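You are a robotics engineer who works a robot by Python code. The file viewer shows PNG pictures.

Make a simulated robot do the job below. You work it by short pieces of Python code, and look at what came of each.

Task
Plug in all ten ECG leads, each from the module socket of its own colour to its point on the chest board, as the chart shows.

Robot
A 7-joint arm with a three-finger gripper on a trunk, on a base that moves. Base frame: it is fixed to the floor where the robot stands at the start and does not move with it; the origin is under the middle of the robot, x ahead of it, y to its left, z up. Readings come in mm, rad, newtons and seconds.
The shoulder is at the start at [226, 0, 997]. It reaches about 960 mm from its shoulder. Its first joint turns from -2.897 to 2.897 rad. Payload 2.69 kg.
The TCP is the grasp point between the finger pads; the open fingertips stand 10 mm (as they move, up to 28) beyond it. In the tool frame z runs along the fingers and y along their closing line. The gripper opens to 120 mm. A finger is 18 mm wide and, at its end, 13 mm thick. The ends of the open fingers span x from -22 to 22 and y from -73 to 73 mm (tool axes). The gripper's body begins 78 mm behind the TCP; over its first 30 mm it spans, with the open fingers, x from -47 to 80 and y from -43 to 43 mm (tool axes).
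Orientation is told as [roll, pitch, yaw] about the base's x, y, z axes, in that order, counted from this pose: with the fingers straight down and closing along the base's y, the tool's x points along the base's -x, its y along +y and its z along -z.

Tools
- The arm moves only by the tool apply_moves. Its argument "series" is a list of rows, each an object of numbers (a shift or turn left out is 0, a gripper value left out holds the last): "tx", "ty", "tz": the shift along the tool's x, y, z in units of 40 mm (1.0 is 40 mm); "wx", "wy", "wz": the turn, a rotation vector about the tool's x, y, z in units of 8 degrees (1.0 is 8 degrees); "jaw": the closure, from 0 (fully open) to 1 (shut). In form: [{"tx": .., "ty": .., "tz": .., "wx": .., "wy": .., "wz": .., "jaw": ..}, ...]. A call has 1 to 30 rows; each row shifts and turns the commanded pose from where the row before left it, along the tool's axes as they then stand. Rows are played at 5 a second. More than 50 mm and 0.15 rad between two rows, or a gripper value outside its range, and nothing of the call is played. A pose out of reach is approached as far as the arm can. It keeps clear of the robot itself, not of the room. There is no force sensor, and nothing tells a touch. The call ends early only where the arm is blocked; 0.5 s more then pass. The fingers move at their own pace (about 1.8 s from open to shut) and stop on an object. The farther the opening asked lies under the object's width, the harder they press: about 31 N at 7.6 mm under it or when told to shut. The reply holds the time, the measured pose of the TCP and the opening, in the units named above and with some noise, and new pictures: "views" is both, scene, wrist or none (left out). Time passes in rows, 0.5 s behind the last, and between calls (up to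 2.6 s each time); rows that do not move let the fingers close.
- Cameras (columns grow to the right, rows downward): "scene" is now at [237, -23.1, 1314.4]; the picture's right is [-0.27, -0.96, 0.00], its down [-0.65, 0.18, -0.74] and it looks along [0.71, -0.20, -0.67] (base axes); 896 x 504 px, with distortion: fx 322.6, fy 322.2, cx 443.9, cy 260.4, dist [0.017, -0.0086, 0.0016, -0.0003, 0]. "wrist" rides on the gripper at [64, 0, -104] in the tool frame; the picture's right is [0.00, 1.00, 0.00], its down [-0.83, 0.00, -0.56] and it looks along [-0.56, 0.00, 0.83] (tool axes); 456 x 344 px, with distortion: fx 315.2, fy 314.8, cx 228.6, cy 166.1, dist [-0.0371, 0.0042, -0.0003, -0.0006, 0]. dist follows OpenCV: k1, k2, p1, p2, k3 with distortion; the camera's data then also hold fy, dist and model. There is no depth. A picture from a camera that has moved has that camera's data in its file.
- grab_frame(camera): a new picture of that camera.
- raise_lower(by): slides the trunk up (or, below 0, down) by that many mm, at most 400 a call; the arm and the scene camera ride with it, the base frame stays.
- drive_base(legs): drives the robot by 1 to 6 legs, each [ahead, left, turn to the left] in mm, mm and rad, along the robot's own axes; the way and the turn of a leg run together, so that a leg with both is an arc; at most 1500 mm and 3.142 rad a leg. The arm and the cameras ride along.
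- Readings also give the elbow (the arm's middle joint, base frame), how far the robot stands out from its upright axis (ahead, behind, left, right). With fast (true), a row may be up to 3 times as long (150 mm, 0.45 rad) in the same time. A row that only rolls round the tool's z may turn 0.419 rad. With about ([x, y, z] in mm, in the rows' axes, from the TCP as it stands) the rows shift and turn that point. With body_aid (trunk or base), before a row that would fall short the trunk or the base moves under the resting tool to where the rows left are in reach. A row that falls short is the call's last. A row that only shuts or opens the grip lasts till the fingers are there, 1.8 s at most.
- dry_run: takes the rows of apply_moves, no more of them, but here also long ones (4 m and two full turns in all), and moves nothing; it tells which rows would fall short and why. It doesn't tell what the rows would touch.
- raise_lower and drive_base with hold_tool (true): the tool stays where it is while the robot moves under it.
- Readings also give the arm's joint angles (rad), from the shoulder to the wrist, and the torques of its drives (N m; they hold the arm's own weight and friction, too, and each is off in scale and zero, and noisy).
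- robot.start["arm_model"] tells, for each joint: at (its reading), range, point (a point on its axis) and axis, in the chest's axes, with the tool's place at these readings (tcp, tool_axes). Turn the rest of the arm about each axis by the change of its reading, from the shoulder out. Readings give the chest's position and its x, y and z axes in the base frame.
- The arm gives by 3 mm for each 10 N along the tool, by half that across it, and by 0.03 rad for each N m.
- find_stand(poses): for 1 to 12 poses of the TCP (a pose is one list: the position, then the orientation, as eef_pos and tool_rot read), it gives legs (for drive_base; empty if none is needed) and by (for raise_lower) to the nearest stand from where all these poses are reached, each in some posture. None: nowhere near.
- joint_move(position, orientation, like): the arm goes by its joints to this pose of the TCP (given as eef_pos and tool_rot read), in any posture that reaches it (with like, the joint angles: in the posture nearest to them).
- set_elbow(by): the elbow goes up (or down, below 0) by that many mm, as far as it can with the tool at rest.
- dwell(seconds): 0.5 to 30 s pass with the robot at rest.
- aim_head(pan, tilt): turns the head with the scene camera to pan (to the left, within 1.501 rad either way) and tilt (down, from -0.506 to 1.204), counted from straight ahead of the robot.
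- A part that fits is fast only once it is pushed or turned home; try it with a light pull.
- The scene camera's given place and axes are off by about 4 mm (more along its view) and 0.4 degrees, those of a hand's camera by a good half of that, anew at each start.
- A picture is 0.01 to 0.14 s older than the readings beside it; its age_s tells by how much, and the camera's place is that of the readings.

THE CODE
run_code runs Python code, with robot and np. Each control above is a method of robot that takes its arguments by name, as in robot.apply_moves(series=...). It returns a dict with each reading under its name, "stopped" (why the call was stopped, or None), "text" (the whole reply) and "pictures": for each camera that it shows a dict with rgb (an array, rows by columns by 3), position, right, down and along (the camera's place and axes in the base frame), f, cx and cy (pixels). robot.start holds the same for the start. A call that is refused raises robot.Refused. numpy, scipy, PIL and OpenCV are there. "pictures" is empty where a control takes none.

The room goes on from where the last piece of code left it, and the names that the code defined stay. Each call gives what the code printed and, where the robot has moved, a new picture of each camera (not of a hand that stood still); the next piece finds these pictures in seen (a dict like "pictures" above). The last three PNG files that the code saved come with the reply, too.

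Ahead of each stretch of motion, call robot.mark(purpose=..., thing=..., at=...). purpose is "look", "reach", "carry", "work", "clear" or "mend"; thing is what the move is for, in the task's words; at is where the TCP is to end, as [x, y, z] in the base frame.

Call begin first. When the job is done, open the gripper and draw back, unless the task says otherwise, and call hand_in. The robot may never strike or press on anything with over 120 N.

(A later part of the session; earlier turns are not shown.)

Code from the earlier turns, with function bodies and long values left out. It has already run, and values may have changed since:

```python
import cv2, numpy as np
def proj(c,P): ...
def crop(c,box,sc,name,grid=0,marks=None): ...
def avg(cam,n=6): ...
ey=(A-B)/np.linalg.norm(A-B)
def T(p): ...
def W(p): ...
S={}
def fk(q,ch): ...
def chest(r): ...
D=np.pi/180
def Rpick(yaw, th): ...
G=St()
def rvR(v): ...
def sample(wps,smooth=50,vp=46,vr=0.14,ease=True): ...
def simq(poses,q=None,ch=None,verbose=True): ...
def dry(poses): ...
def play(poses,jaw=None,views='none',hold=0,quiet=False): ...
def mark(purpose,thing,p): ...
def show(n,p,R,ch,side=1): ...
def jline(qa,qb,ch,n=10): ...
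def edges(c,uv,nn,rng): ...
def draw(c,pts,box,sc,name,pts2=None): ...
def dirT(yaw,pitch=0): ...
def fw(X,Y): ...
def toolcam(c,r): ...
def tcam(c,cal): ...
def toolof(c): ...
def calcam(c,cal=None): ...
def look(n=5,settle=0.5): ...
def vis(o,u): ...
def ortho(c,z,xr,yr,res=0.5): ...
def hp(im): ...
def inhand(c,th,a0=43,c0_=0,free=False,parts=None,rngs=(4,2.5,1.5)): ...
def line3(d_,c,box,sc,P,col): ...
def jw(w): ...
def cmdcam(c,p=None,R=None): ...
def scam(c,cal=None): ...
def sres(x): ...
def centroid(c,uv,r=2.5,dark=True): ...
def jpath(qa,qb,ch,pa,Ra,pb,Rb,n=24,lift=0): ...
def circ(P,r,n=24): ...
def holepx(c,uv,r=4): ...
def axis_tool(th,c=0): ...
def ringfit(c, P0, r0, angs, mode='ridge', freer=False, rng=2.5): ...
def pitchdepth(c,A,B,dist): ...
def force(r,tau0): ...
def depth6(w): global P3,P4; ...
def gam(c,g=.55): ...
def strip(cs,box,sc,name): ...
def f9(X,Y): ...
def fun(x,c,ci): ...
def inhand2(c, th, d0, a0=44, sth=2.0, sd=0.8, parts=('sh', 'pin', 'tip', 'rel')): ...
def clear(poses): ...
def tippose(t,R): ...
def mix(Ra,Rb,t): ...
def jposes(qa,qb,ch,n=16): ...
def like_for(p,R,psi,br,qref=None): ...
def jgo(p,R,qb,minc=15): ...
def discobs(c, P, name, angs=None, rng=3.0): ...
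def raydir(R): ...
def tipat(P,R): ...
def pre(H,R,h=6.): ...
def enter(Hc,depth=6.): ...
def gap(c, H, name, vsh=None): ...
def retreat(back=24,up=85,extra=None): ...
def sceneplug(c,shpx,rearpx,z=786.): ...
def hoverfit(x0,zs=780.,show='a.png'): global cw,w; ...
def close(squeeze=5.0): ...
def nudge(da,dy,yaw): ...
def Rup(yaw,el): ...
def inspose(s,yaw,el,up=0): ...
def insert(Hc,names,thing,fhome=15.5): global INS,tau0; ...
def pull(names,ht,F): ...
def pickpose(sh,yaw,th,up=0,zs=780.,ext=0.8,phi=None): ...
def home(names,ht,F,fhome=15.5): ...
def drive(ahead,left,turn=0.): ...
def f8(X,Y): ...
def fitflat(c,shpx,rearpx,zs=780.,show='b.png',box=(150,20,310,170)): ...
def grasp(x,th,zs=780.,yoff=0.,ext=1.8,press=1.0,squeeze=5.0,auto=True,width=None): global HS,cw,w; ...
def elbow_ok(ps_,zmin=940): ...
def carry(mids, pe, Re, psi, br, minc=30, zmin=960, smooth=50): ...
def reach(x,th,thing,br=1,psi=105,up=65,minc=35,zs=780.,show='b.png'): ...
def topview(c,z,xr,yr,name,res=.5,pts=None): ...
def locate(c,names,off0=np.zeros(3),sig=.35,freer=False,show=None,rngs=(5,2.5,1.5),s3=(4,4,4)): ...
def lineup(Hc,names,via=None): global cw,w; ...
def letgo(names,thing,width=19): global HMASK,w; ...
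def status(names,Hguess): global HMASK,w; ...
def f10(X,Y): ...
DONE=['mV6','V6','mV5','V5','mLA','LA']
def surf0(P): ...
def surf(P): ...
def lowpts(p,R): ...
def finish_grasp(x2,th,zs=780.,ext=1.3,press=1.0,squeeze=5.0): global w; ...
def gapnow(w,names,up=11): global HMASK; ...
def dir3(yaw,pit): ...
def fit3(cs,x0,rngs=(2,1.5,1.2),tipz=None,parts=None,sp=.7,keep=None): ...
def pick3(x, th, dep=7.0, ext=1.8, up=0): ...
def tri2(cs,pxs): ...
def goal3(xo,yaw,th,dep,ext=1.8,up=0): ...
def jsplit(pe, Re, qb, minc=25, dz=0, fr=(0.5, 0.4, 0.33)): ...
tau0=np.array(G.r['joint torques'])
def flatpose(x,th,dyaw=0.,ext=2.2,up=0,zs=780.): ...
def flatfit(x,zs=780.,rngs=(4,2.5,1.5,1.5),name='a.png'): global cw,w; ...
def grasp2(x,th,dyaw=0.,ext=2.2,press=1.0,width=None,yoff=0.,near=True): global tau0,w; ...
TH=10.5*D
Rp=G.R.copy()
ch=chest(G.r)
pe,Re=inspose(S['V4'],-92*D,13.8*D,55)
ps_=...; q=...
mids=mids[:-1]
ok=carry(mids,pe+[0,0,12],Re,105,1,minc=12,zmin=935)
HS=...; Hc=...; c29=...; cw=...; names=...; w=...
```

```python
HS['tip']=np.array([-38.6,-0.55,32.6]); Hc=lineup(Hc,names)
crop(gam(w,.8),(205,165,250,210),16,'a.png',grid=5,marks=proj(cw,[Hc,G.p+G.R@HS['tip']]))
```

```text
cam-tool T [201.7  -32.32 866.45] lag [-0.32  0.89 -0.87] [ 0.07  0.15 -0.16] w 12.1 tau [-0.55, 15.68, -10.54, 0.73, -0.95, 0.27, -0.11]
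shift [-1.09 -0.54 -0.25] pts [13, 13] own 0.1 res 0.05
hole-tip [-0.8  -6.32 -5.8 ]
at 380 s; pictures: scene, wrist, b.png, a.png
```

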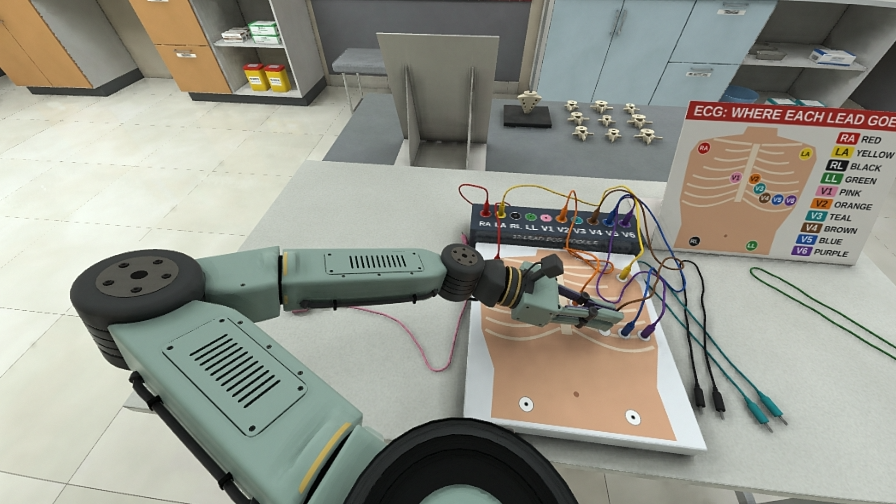

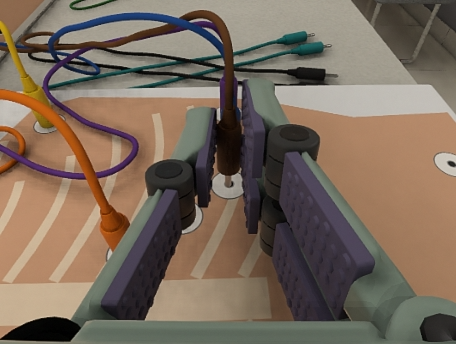

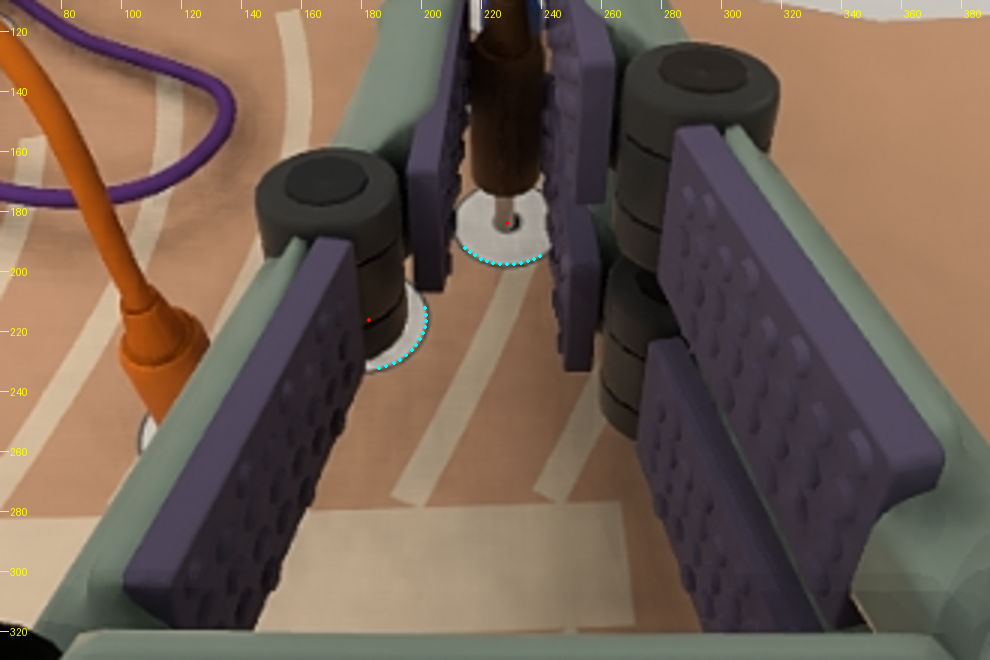

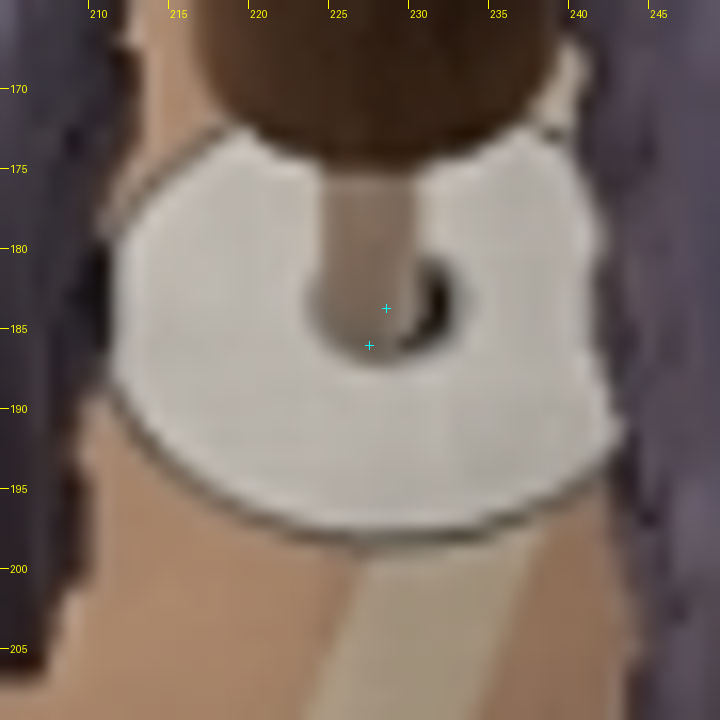

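```python
ok=insert(Hc,names,'brown lead, board end'); print(ok)
if ok: letgo(names,'brown lead, board end',width=18); DONE.append('V4')
strip(INS,(200,100,260,205),5,'a.png')
c30=scam(avg('scene',6)); topview(c29,783,(80,480),(130,560),'b.png',res=.45)
```

```text
cam-tool T [202.01 -37.91 855.9 ] lag [0.79 1.83 1.39] [-0.04  0.14 -0.13] w 12.1 tau [-0.14, 16.35, -9.43, 1.31, -0.56, 0.18, -0.18]
shift [-0.45  1.36  0.13] pts [10, 10] own 0.11 res 0.07
   hole-tip [0.   0.31 5.97] F [0.6 1.5 3.8]
lean [1.  3.2]
cam-tool T [200.88 -36.51 846.3 ] lag [-0.85  1.18  4.72] [-0.9   0.17 -0.24] w 12.1 tau [-0.12, 18.34, -4.55, -0.15, 1.32, -0.36, -0.08]
shift [-1.59  1.85  1.42] pts [7, 0] own 0.01 res 0.01
   hole-tip [ 0.02  0.14 16.53] F [ 2.  -0.  18.4]
cam-tool T [201.48 -35.97 846.66] lag [-0.24  1.72 -1.07] [ 0.2   0.33 -0.13] w 12.1 tau [-0.4, 15.77, -12.41, 1.48, -1.55, 0.3, -0.06]
shift [-0.97  3.25  1.71] pts [6, 0] own 0.0 res 0.02
   hole-tip [ 0.12  0.14 16.9 ] F [-0.8  1.5 -4.7]
pull -4.7 gave -0.37
True
cam-tool T [201.49 -37.04 847.79] lag [-0.23  0.65  0.06] [0.17 0.21 0.2 ] w 18.0 tau [-0.19, 15.86, -10.29, 1.4, -0.9, 0.29, -0.08]
shift [-1.01  1.34  0.6 ] pts [30, 0] own 0.01 res 0.08
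gap 0.88
at 386 s; pictures: scene, wrist, a.png, b.png
```

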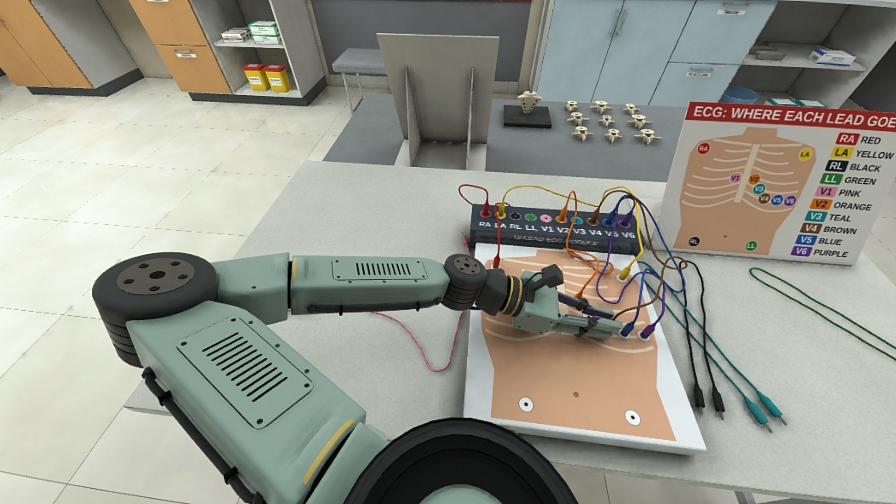

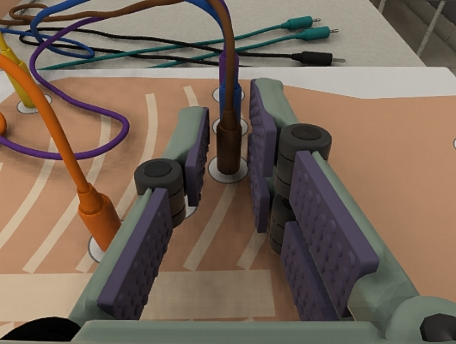

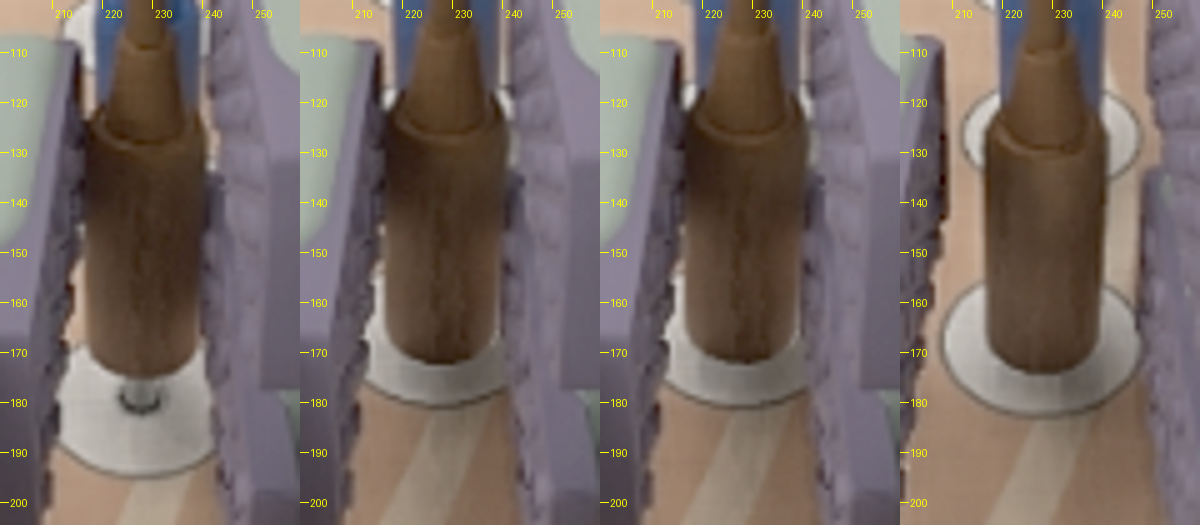

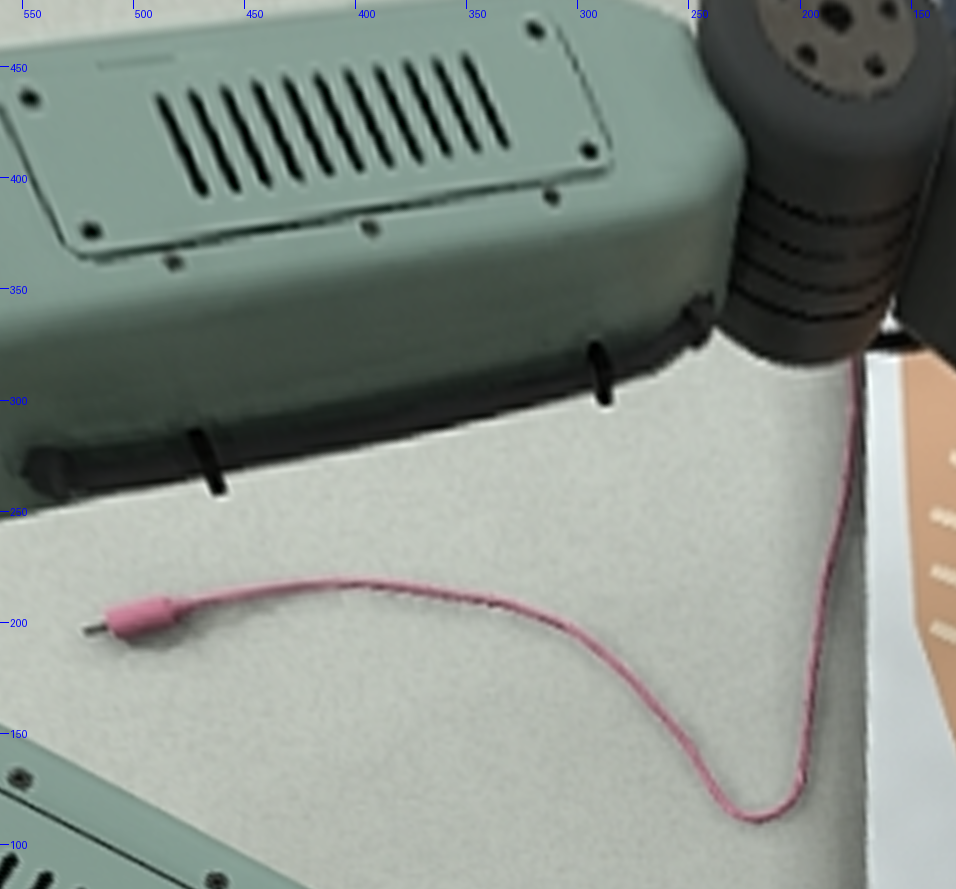

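```python
crop(c29,(280,298,320,322),20,'a.png',grid=5)
xp=sceneplug(c29,(292.5,310.3),(305,308.5)); ch=chest(G.r); TH=9.5*D; PHI=3.5*D
pp,Rp=flatpose(xp,TH,up=60); show('hover',pp,Rp,ch); show('pick',pp-[0,0,60],Rp,ch)
p1=G.p-26*G.R[:,2]+[0,0,4]; p2=G.p-50*G.R[:,2]+[0,0,80]; ps_=sample([(G.p,G.R),(p1,G.R),(p2,G.R)],smooth=20,vp=32); q=simq(ps_)
qb=like_for(pp,Rp,100,1); jline(q,qb,ch,6)
```

```text
plug [196.2 506.4] yaw 99.9 res 0.16
hover       psi 100 [-1.73  1.84  1.46  2.01  1.4   1.68  1.11] m 0.32 ez 1098 | psi 100 [-1.73  1.84  1.46  2.01 -1.74 -1.68 -2.03] m 0.32 ez 1098 |
pick        psi 100 [-1.72  1.77  1.57  2.05  1.51  1.61  1.08] m 0.39 ez 1070 | psi 100 [-1.72  1.77  1.57  2.05 -1.63 -1.61 -2.07] m 0.39 ez 1070 |
ok 5 q [-1.396  1.787  1.662  2.385  0.025  0.616  1.61 ] psi 103 min margin 0.18 min elbow z 1025
0.0 [203. -16. 933.] [-0.03 -0.97 -0.24] [-0.01 -0.24  0.97] wrist [211. 239. 996.]
0.17 [202.  29. 906.] [-0.08 -0.91 -0.4 ] [-0.12 -0.39  0.91] wrist [ 224.  270. 1010.]
0.33 [208.  91. 872.] [-0.09 -0.8  -0.59] [-0.19 -0.56  0.8 ] wrist [ 232.  303. 1026.]
0.5 [217. 171. 840.] [-0.08 -0.63 -0.77] [-0.2  -0.75  0.63] wrist [ 237.  337. 1044.]
0.67 [224. 267. 821.] [-0.05 -0.4  -0.92] [-0.14 -0.91  0.4 ] wrist [ 237.  372. 1062.]
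0.83 [220. 375. 821.] [-0.05 -0.13 -0.99] [-0.02 -0.99  0.13] wrist [ 232.  407. 1082.]
1.0 [200. 483. 843.] [-0.09  0.15 -0.98] [ 0.16 -0.97 -0.16] wrist [ 223.  443. 1102.]
at 386 s; pictures: a.png
```

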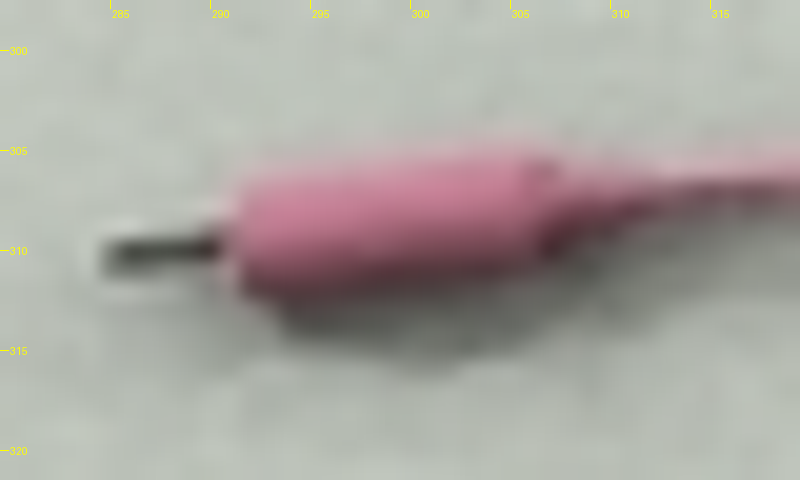

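```python
pm_=W([203,250,935]); wps=[(G.p,G.R),(p1,G.R),(G.p-60*G.R[:,2]+[0,0,65],mix(G.R,Rp,.1)),(pm_,mix(G.R,Rp,.55)),(pp+[0,0,20],Rp),(pp,Rp)]
ps_=sample(wps,smooth=30); ok=elbow_ok(ps_,940); print(ok,clear(ps_[3:]))
if ok:
    play(ps_[:3],quiet=True); mark('reach','pink lead, module end',pp-[0,0,60]); play(ps_[3:],jaw=jw(19)); x=hoverfit(xp,show='b.png')
```

```text
ok 14 q [-1.737  2.096  1.615  2.01   1.235  1.44   1.172] psi 117 min margin 0.0 min elbow z 1037
True 59.4
t 390.6 T [201.9 480.3 869.4] err [-0.71  1.66 -1.23] [-0.11 -0.19  0.15] w 18.8 q [-1.735, 1.881, 1.478, 2.005, 1.37, 1.648, 1.121] tau [-0.03, 20.64, -11.52, -1.99, 0.47, 0.19, -0.11] elbow [-133.  514. 1109.]
cam-tool T [201.97 481.64 870.3 ] lag [-0.6   2.99 -0.33] [-0.11 -0.02  0.41] w 18.8 tau [0.0, 20.6, -11.42, -1.67, 0.35, 0.13, -0.08]
plug [196.16 505.87] yaw 104.8 res 0.33 moved [ 0.   -0.57  0.08]
at 391 s; pictures: scene, wrist, b.png
```

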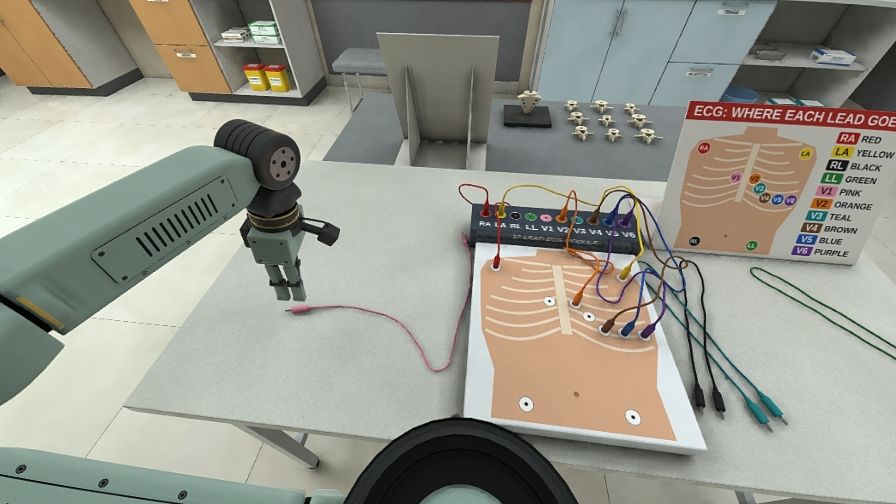

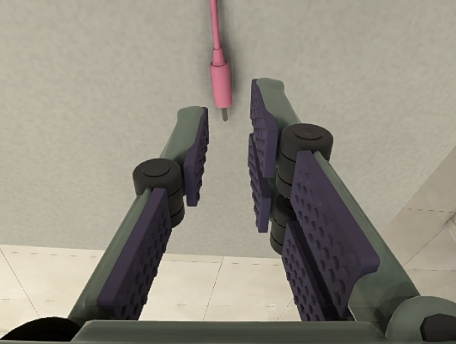

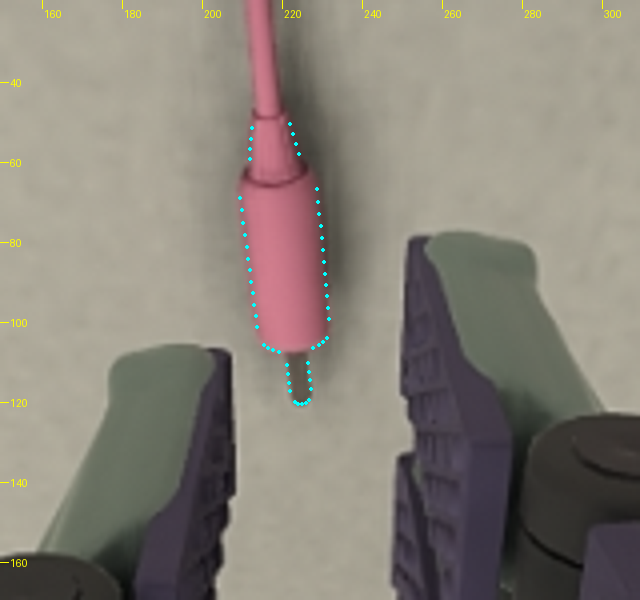

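```python
ok=grasp2(x,TH,ext=2.0); print(ok)
```

```text
cam-tool T [204.46 480.04 817.72] lag [-0.38  1.13  1.09] [-0.16 -0.07  0.08] w 18.8 tau [0.17, 21.27, -11.87, -1.19, 0.3, 0.16, -0.05]
fit [196.17 506.43] yaw 104.9 moved [0.01 0.55 0.  ] res 0.24
cam-tool T [205.25 481.37 809.94] lag [0.32 1.88 0.32] [-0.21 -0.09  0.02] w 18.7 tau [-0.08, 20.2, -10.69, -0.85, 0.22, 0.01, -0.07]
a 45.16 (corner 43.40) y 0.32 yaw 0.73 pitch,n  res 0.27 sh [-23.501   0.324  29.534]
F [ 0.1 -0.3  3.6]
width 11.9
True
at 395 s; pictures: scene, wrist, a.png
```

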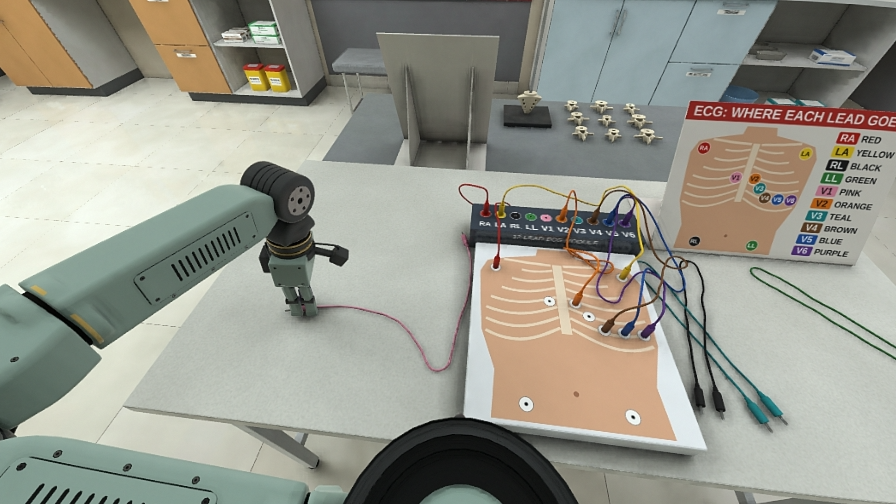

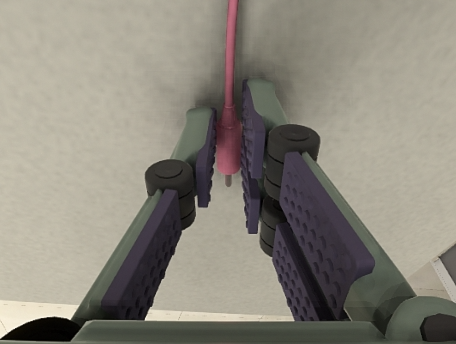

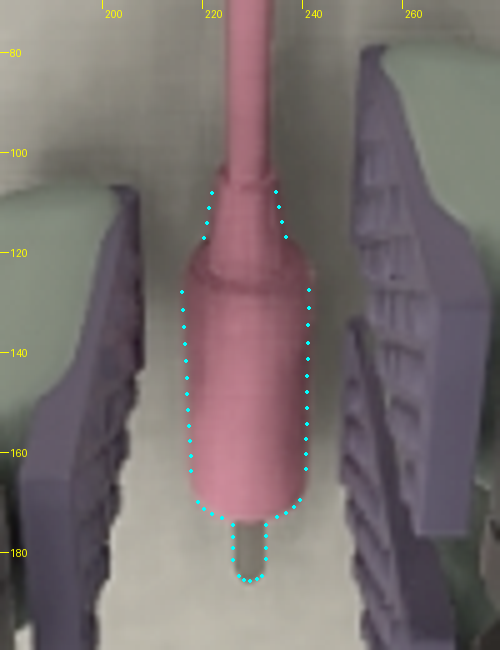

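```python
Rp=G.R.copy(); HS=inhand2(calcam(avg('wrist',4)),TH,6.1,a0=45.2,sd=.3,sth=.7)
R2=Rpick(118*D,20*D); wps=[(G.p,Rp),(G.p+[0,0,40]+10*dirT(105*D),Rp),tippose([70,805,900],R2)]
ps_=sample(wps,smooth=40,vp=38); ok=elbow_ok(ps_,940); print(ok,dry(ps_)); q=simq(ps_); print('elbow',T(fk(q,chest(G.r))[2][3]).round())
if ok:
    mark('work','pink lead: draw its other plug from the wall',ps_[-1][0]); play(ps_); c31=scam(avg('scene',5)); crop(c31,(380,200,520,320),8,'a.png',grid=10)
```

```text
a 45.36 (corner 43.49) y -0.23 yaw -0.62 th 8.7 d 5.37 res 0.24 tip [-37.193  -0.377  31.424]
ok 11 q [-1.866  1.903  1.586  1.399  1.59   1.621  1.557] psi 103 min margin 0.26 min elbow z 1090
True every row is in reach
ok 11 q [-1.866  1.903  1.586  1.399  1.59   1.621  1.557] psi 103 min margin 0.26 min elbow z 1090
elbow [-178.  504. 1111.]
t 397.7 T [ 91.6 763.6 916. ] err [ 0.44 -0.84 -0.81] [-0.21  0.26 -0.02] w 11.9 q [-1.871, 1.913, 1.599, 1.41, 1.578, 1.611, 1.553] tau [-0.46, 28.51, -11.84, -1.98, 0.94, -0.04, -0.03] elbow [-178.  503. 1116.]
at 398 s; pictures: scene, wrist, a.png
```

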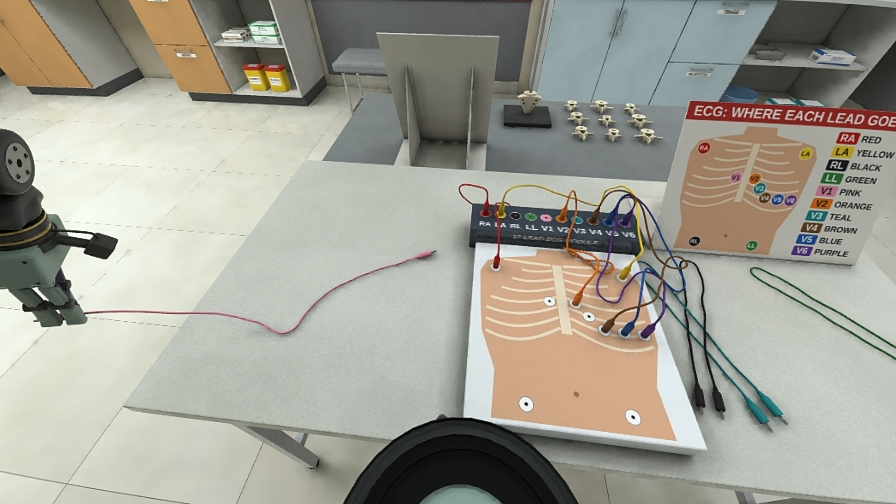

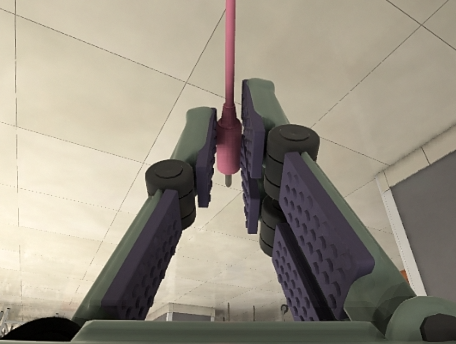

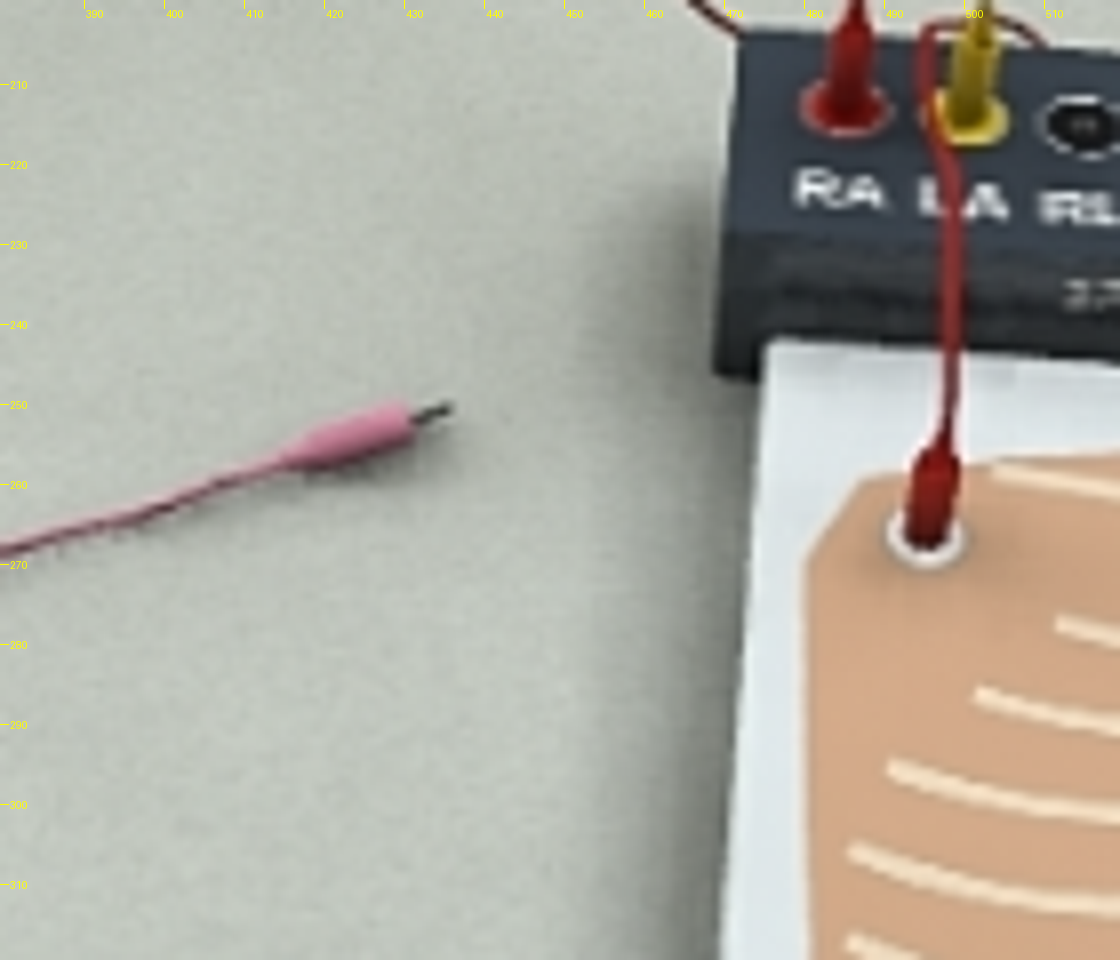

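```python
HS=inhand2(calcam(avg('wrist',4)),TH,6.1,a0=45.2,sd=.3,sth=.7); ch=chest(G.r)
pe,Re=inspose(S['mV1'],-16*D,11.5*D,55); show('mV1',pe,Re,ch); show('down',pe-[0,0,69],Re,ch); qb=like_for(pe,Re,105,-1)
Rm=Rup(-80*D,30*D); mids=[tippose([170,480,935],mix(G.R,Rm,.45)),tippose([235,220,930],mix(G.R,Rm,.85)),tippose([270,80,925],Rm)]
ps_=sample([(G.p,G.R)]+mids,smooth=60); q=simq(ps_); print(clear(ps_)); jline(q,qb,ch,5)
```

```text
a 45.08 (corner 43.53) y -0.24 yaw -0.46 th 8.4 d 5.42 res 0.17 tip [-36.937  -0.349  31.04 ]
mV1         -- | psi 105 [-0.94  1.8   1.7   2.37 -0.18 -1.1   1.38] m 0.20 ez 1073 |
down        -- | psi 105 [-0.89  1.72  1.88  2.34  0.04 -1.13  1.29] m 0.22 ez 1036 |
ok 17 q [-1.442  1.584  1.293  2.231  0.748  0.923  0.732] psi 84 min margin 0.24 min elbow z 1009
107.4
0.0 [273.  64. 958.] [ 0.15 -0.85 -0.5 ] [ 0.09 -0.49  0.87] wrist [ 233.  289. 1090.]
0.2 [ 304.   -6. 1009.] [ 0.24 -0.94 -0.23] [ 0.06 -0.22  0.97] wrist [ 242.  242. 1069.]
0.4 [ 350.  -42. 1038.] [ 0.4  -0.91 -0.04] [ 0.06 -0.01  1.  ] wrist [ 244.  198. 1048.]
0.6 [ 402.  -48. 1033.] [ 0.62 -0.78  0.02] [0.08 0.09 0.99] wrist [ 239.  158. 1027.]
0.8 [445. -27. 992.] [ 0.82 -0.57 -0.05] [0.12 0.08 0.99] wrist [ 228.  122. 1006.]
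1.0 [462.  20. 933.] [ 0.94 -0.27 -0.2 ] [ 0.19 -0.05  0.98] wrist [214.  91. 986.]
at 398 s; pictures: none, as the robot has not moved
```

```python
Rm=Rup(-66*D,20*D); mids=[tippose([170,480,935],mix(G.R,Rm,.4)),tippose([235,220,925],mix(G.R,Rm,.8)),tippose([320,60,915],Rm)]
ps_=sample([(G.p,G.R)]+mids,smooth=60); q=simq(ps_); print(clear(ps_)); jline(q,qb,ch,5)
```

```text
ok 18 q [-1.456  1.522  1.406  2.303  0.969  0.585  0.55 ] psi 84 min margin 0.24 min elbow z 983
61.1
0.0 [324.  51. 951.] [ 0.38 -0.86 -0.34] [ 0.15 -0.31  0.94] wrist [ 223.  277. 1041.]
0.2 [ 341.   -2. 1002.] [ 0.42 -0.9  -0.11] [ 0.08 -0.08  0.99] wrist [ 231.  235. 1030.]
0.4 [ 373.  -28. 1030.] [ 0.53 -0.85  0.04] [0.06 0.09 0.99] wrist [ 233.  195. 1019.]
0.6 [ 414.  -31. 1024.] [ 0.7  -0.71  0.06] [0.07 0.15 0.99] wrist [ 231.  157. 1008.]
0.8 [448. -15. 988.] [ 0.85 -0.52 -0.03] [0.1  0.1  0.99] wrist [224. 123. 997.]
1.0 [462.  20. 933.] [ 0.94 -0.27 -0.2 ] [ 0.19 -0.05  0.98] wrist [214.  91. 986.]
at 398 s; pictures: none, as the robot has not moved
```

```python
m3=tippose([335,55,912],Rup(-58*D,15*D)); show('m3',*m3,ch); q3=like_for(*m3,104,1); print(q3)
mids=[tippose([170,490,930],mix(G.R,Rm,.4)),tippose([225,270,925],mix(G.R,Rm,.72))]
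ps_=sample([(G.p,G.R)]+mids,smooth=60); q=simq(ps_); jline(q,q3,ch,4); jline(q3,qb,ch,4)
```

```text
m3          psi 105 [-1.49  1.84  1.61  2.38  0.16  0.15  1.27] m 0.19 ez 1088 | psi 100 [-1.5   1.76  1.57  2.38 -2.49 -0.18 -2.33] m 0.19 ez 1061 |
[-1.495  1.822  1.6    2.38   0.275  0.152  1.165]
ok 13 q [-1.824  1.649  1.188  2.173  0.757  1.25   0.732] psi 84 min margin 0.26 min elbow z 1036
0.0 [235. 248. 953.] [ 0.29 -0.64 -0.71] [ 0.31 -0.64  0.7 ] wrist [ 159.  418. 1140.]
0.25 [265. 175. 960.] [ 0.31 -0.77 -0.56] [ 0.2  -0.53  0.83] wrist [ 184.  377. 1109.]
0.5 [290. 116. 966.] [ 0.34 -0.84 -0.42] [ 0.14 -0.4   0.91] wrist [ 200.  337. 1077.]
0.75 [314.  74. 964.] [ 0.41 -0.86 -0.31] [ 0.13 -0.29  0.95] wrist [ 206.  299. 1046.]
1.0 [338.  49. 948.] [ 0.51 -0.82 -0.26] [ 0.14 -0.22  0.97] wrist [ 204.  265. 1017.]
0.0 [338.  49. 948.] [ 0.51 -0.82 -0.26] [ 0.14 -0.22  0.97] wrist [ 204.  265. 1017.]
0.25 [387.  28. 966.] [ 0.65 -0.74 -0.16] [ 0.13 -0.11  0.99] wrist [ 215.  223. 1009.]
0.5 [426.  17. 968.] [ 0.78 -0.61 -0.13] [ 0.13 -0.04  0.99] wrist [ 221.  179. 1001.]
0.75 [452.  15. 955.] [ 0.88 -0.45 -0.14] [ 0.15 -0.02  0.99] wrist [220. 135. 994.]
1.0 [462.  20. 933.] [ 0.94 -0.27 -0.2 ] [ 0.19 -0.05  0.98] wrist [214.  91. 986.]
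at 398 s; pictures: none, as the robot has not moved
```

```python
mark('carry','pink lead, module end',inspose(S['mV1'],-16*D,11.5*D,0)[0])
play(ps_,quiet=True); ok=jsplit(*m3,q3,minc=25) and jsplit(pe,Re,qb,minc=12); print(ok)
if ok:
    names=['mV1','mLL','mRL']; w=look(); HS=inhand2(w,TH,6.1,a0=45.2,sd=.3,sth=.7); cw=cmdcam(w); Hc,_=locate(cw,names,np.zeros(3),show='b.png')
```

```text
t 403.1 T [323.7  72.  955.5] err [-0.43 -0.29 -0.21] [-0.09  0.02  0.05] w 11.9 q [-1.494, 1.819, 1.602, 2.386, 0.29, 0.147, 1.154] stopped None
t 405.3 T [434.9  28.2 939. ] err [-0.47  0.92  0.11] [0.24 0.11 0.03] w 11.9 q [-0.935, 1.792, 1.696, 2.37, -0.175, -1.105, 1.391] stopped None
True
cam-tool T [435.05  28.51 938.67] lag [-0.28  1.2  -0.21] [-0.08  0.21 -0.09] w 11.9 tau [0.09, 18.71, -12.23, -0.88, 2.18, -0.24, -0.13]
a 44.66 (corner 43.58) y -0.27 yaw -0.66 th 7.9 d 5.18 res 0.18 tip [-36.513  -0.429  30.674]
shift [ 1.16 -1.01 -2.99] pts [48, 28, 0] own 0.29 res 0.08
at 406 s; pictures: scene, wrist, b.png
```

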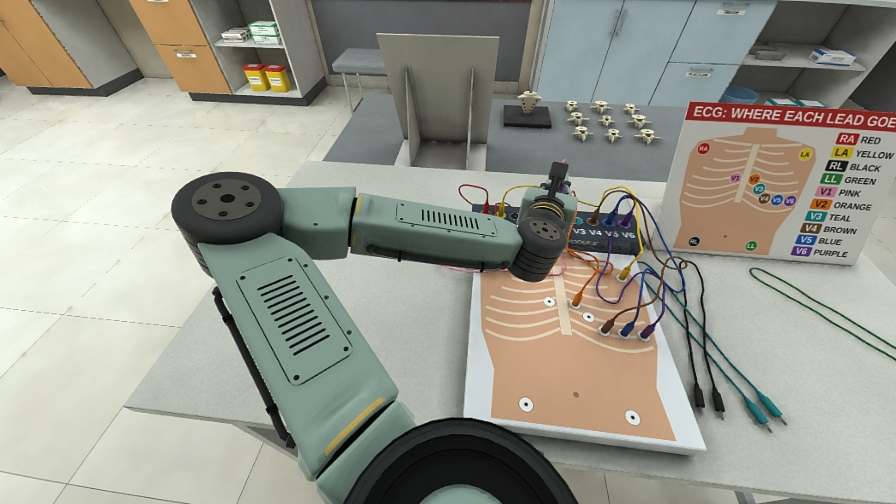

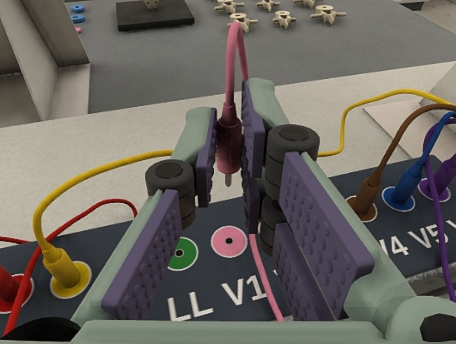

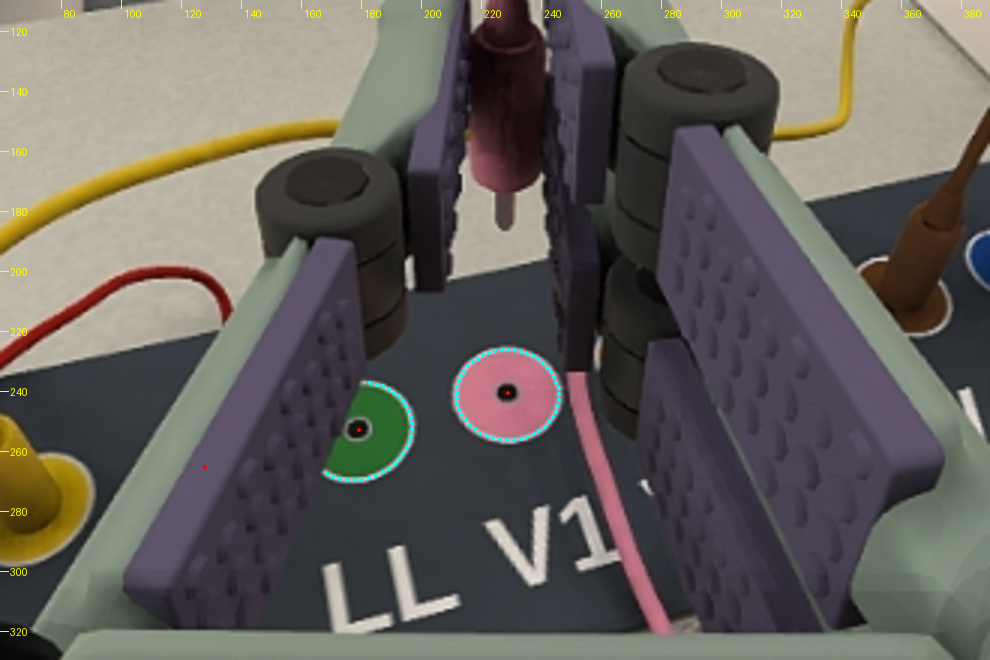

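```python
Hc,_=locate(cw,names,np.zeros(3),s3=(4,4,.15)); HS['tip']=np.array([-36.75,-0.4,30.95]); Hc=lineup(Hc,names)
crop(gam(w,.7),(195,140,285,260),8,'a.png',grid=5,marks=proj(cw,[Hc,G.p+G.R@HS['tip']]))
```

```text
shift [ 1.11 -1.01 -2.9 ] pts [48, 28, 0] own 0.27 res 0.09
cam-tool T [429.16  27.05 887.15] lag [-1.35 -0.68  0.37] [ 0.    0.13 -0.2 ] w 11.9 tau [0.1, 18.99, -11.76, 0.95, 2.21, -0.16, -0.15]
shift [0.32 0.14 1.31] pts [10, 0, 48] own 0.09 res 0.06
hole-tip [ 5.27 -0.37 -1.79]
at 408 s; pictures: scene, wrist, b.png, a.png
```

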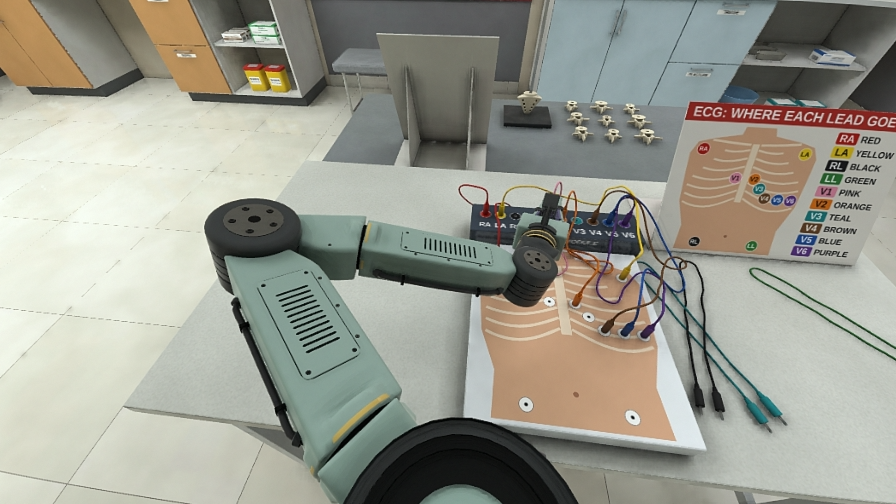

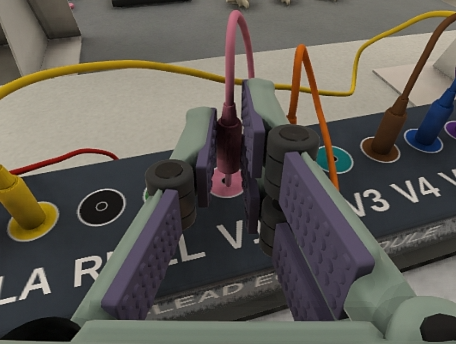

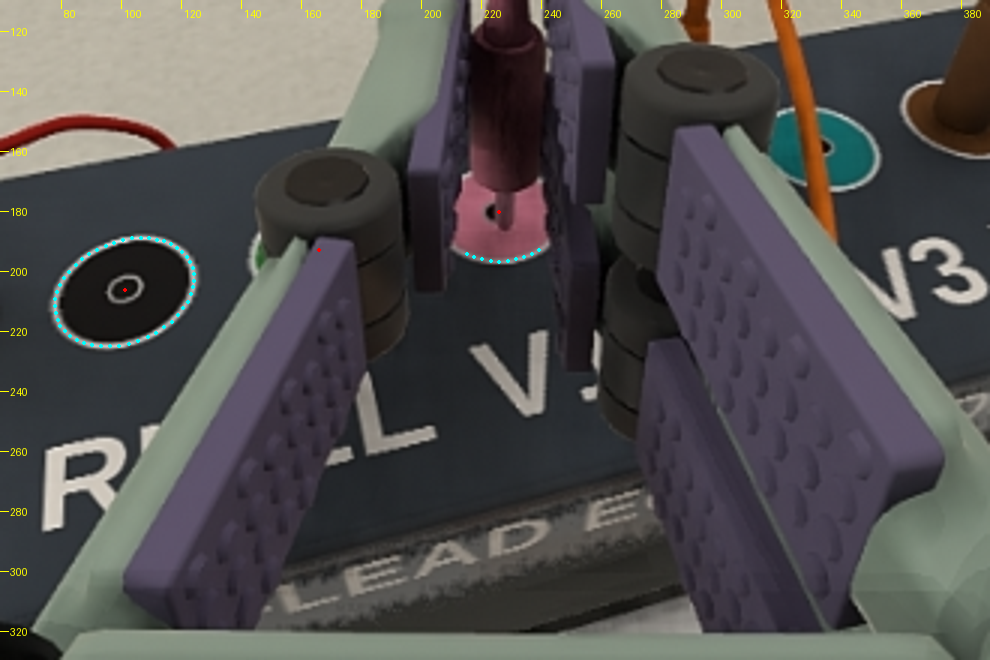

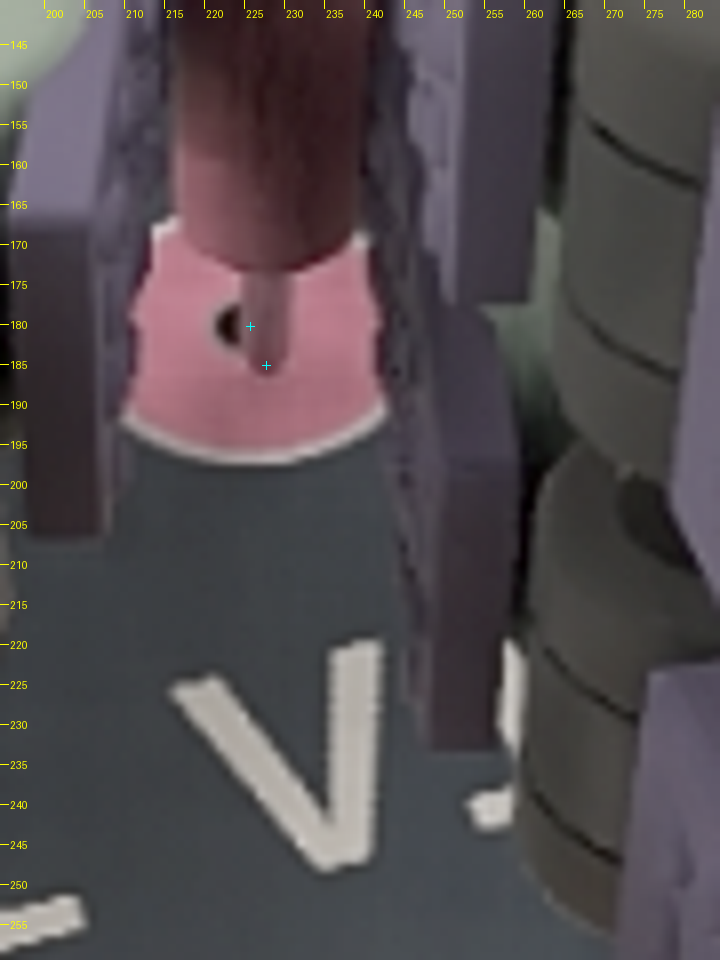

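```python
def onray(H,c,z): v=H-c['position']; return H+v*(z-H[2])/v[2]
Hc=onray(Hc,cw,S['mV1'][2]+.4); names=['mV1','mRL']
ok=insert(Hc,names,'pink lead, module end'); print(ok)
strip(INS,(200,100,260,205),5,'a.png')
```

```text
cam-tool T [434.65  26.69 879.69] lag [-2.11 -0.39  2.6 ] [-0.21 -0.03 -0.37] w 11.9 tau [-0.5, 18.43, -9.81, -0.11, 1.09, -0.28, -0.08]
shift [-1.99 -0.17  2.26] pts [9, 48] own 0.06 res 0.05
   hole-tip [-1.24  0.64  6.22] F [-2.  -0.8  4.7]
lean [-3.4  1.2]
cam-tool T [434.43  26.42 872.92] lag [-0.04 -1.29  8.08] [-0.42 -0.85 -0.19] w 11.9 tau [0.0, 15.51, -4.61, 0.36, -1.76, 0.13, -0.02]
shift [-0.66 -0.88  1.76] pts [9, 48] own 0.1 res 0.06
   hole-tip [-0.25  0.23 12.15] F [-0.1 -1.7 15.6]
cam-tool T [434.57  27.53 872.41] lag [ 0.1  -0.18 -1.29] [-0.19  0.49 -0.23] w 11.9 tau [-2.0, 20.48, -14.31, -0.2, 3.29, -0.81, 0.05]
shift [-0.99  0.09  0.73] pts [8, 48] own 0.1 res 0.06
   hole-tip [ 0.25 -0.06 12.17] F [-1.  -1.9 -4.9]
pull -4.9 gave -0.02
True
at 416 s; pictures: scene, wrist, a.png
```

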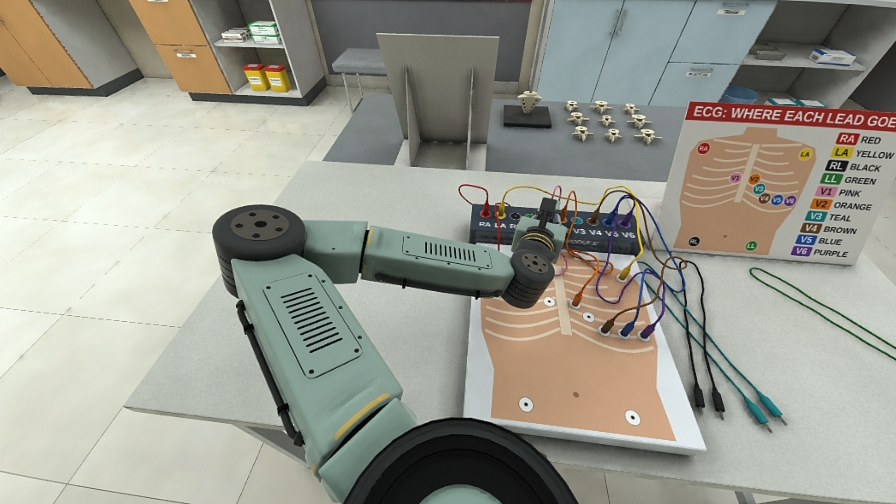

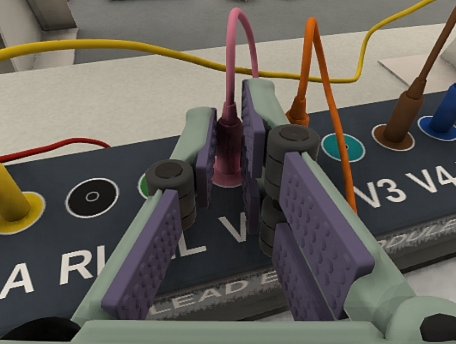

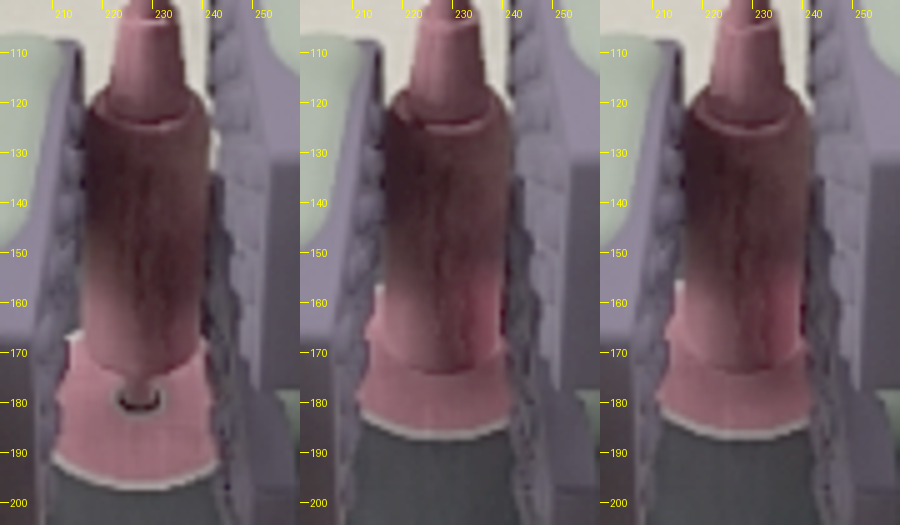

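```python
def reseat(names,thing,up=3.,press=9.5):
    global w,tau0
    p0=G.p.copy(); mark('mend',thing,p0+[0,0,up])
    play([(p0,G.R),(p0+[0,0,up*.4],G.R),(p0+[0,0,up],G.R)],jaw=jw(16.5),quiet=True); w=look(4); INS.append(w); tau0=np.array(G.r['joint torques'])
    g=gapnow(w,names,8); p1=G.p.copy(); mark('work',thing,p1-[0,0,2]); close()
    play(sample([(G.p,G.R),(p1-[0,0,press],G.R)],vp=3.5,ease=False),quiet=True); H,ht,F=status(names,np.array([0,0,9.5])); INS.append(w); return ht,F
ht,F=reseat(names,'pink lead, module end')
strip(INS[-3:],(200,100,260,205),5,'a.png')
```

```text
cam-tool T [434.32  27.68 876.47] lag [-0.15 -0.03 -0.23] [-0.14 -0.1   0.09] w 16.8 tau [-0.38, 18.56, -11.76, 0.17, 2.17, -0.17, -0.17]
shift [-1.23 -0.28  0.62] pts [26, 48] own 0.12 res 0.08
gap 1.33 hole-tip [-0.31 -0.77  7.78]
width 12.0
cam-tool T [432.91  26.78 875.04] lag [-1.56 -0.94  7.84] [-0.57 -1.02  0.18] w 12.0 tau [0.03, 15.2, -3.23, 0.4, -2.18, 0.17, -0.06]
shift [-2.02 -0.65  0.63] pts [9, 48] own 0.12 res 0.06
   hole-tip [-0.26  0.08  8.82] F [ 2.2 -2.3 16.8]
at 420 s; pictures: scene, wrist, a.png
```

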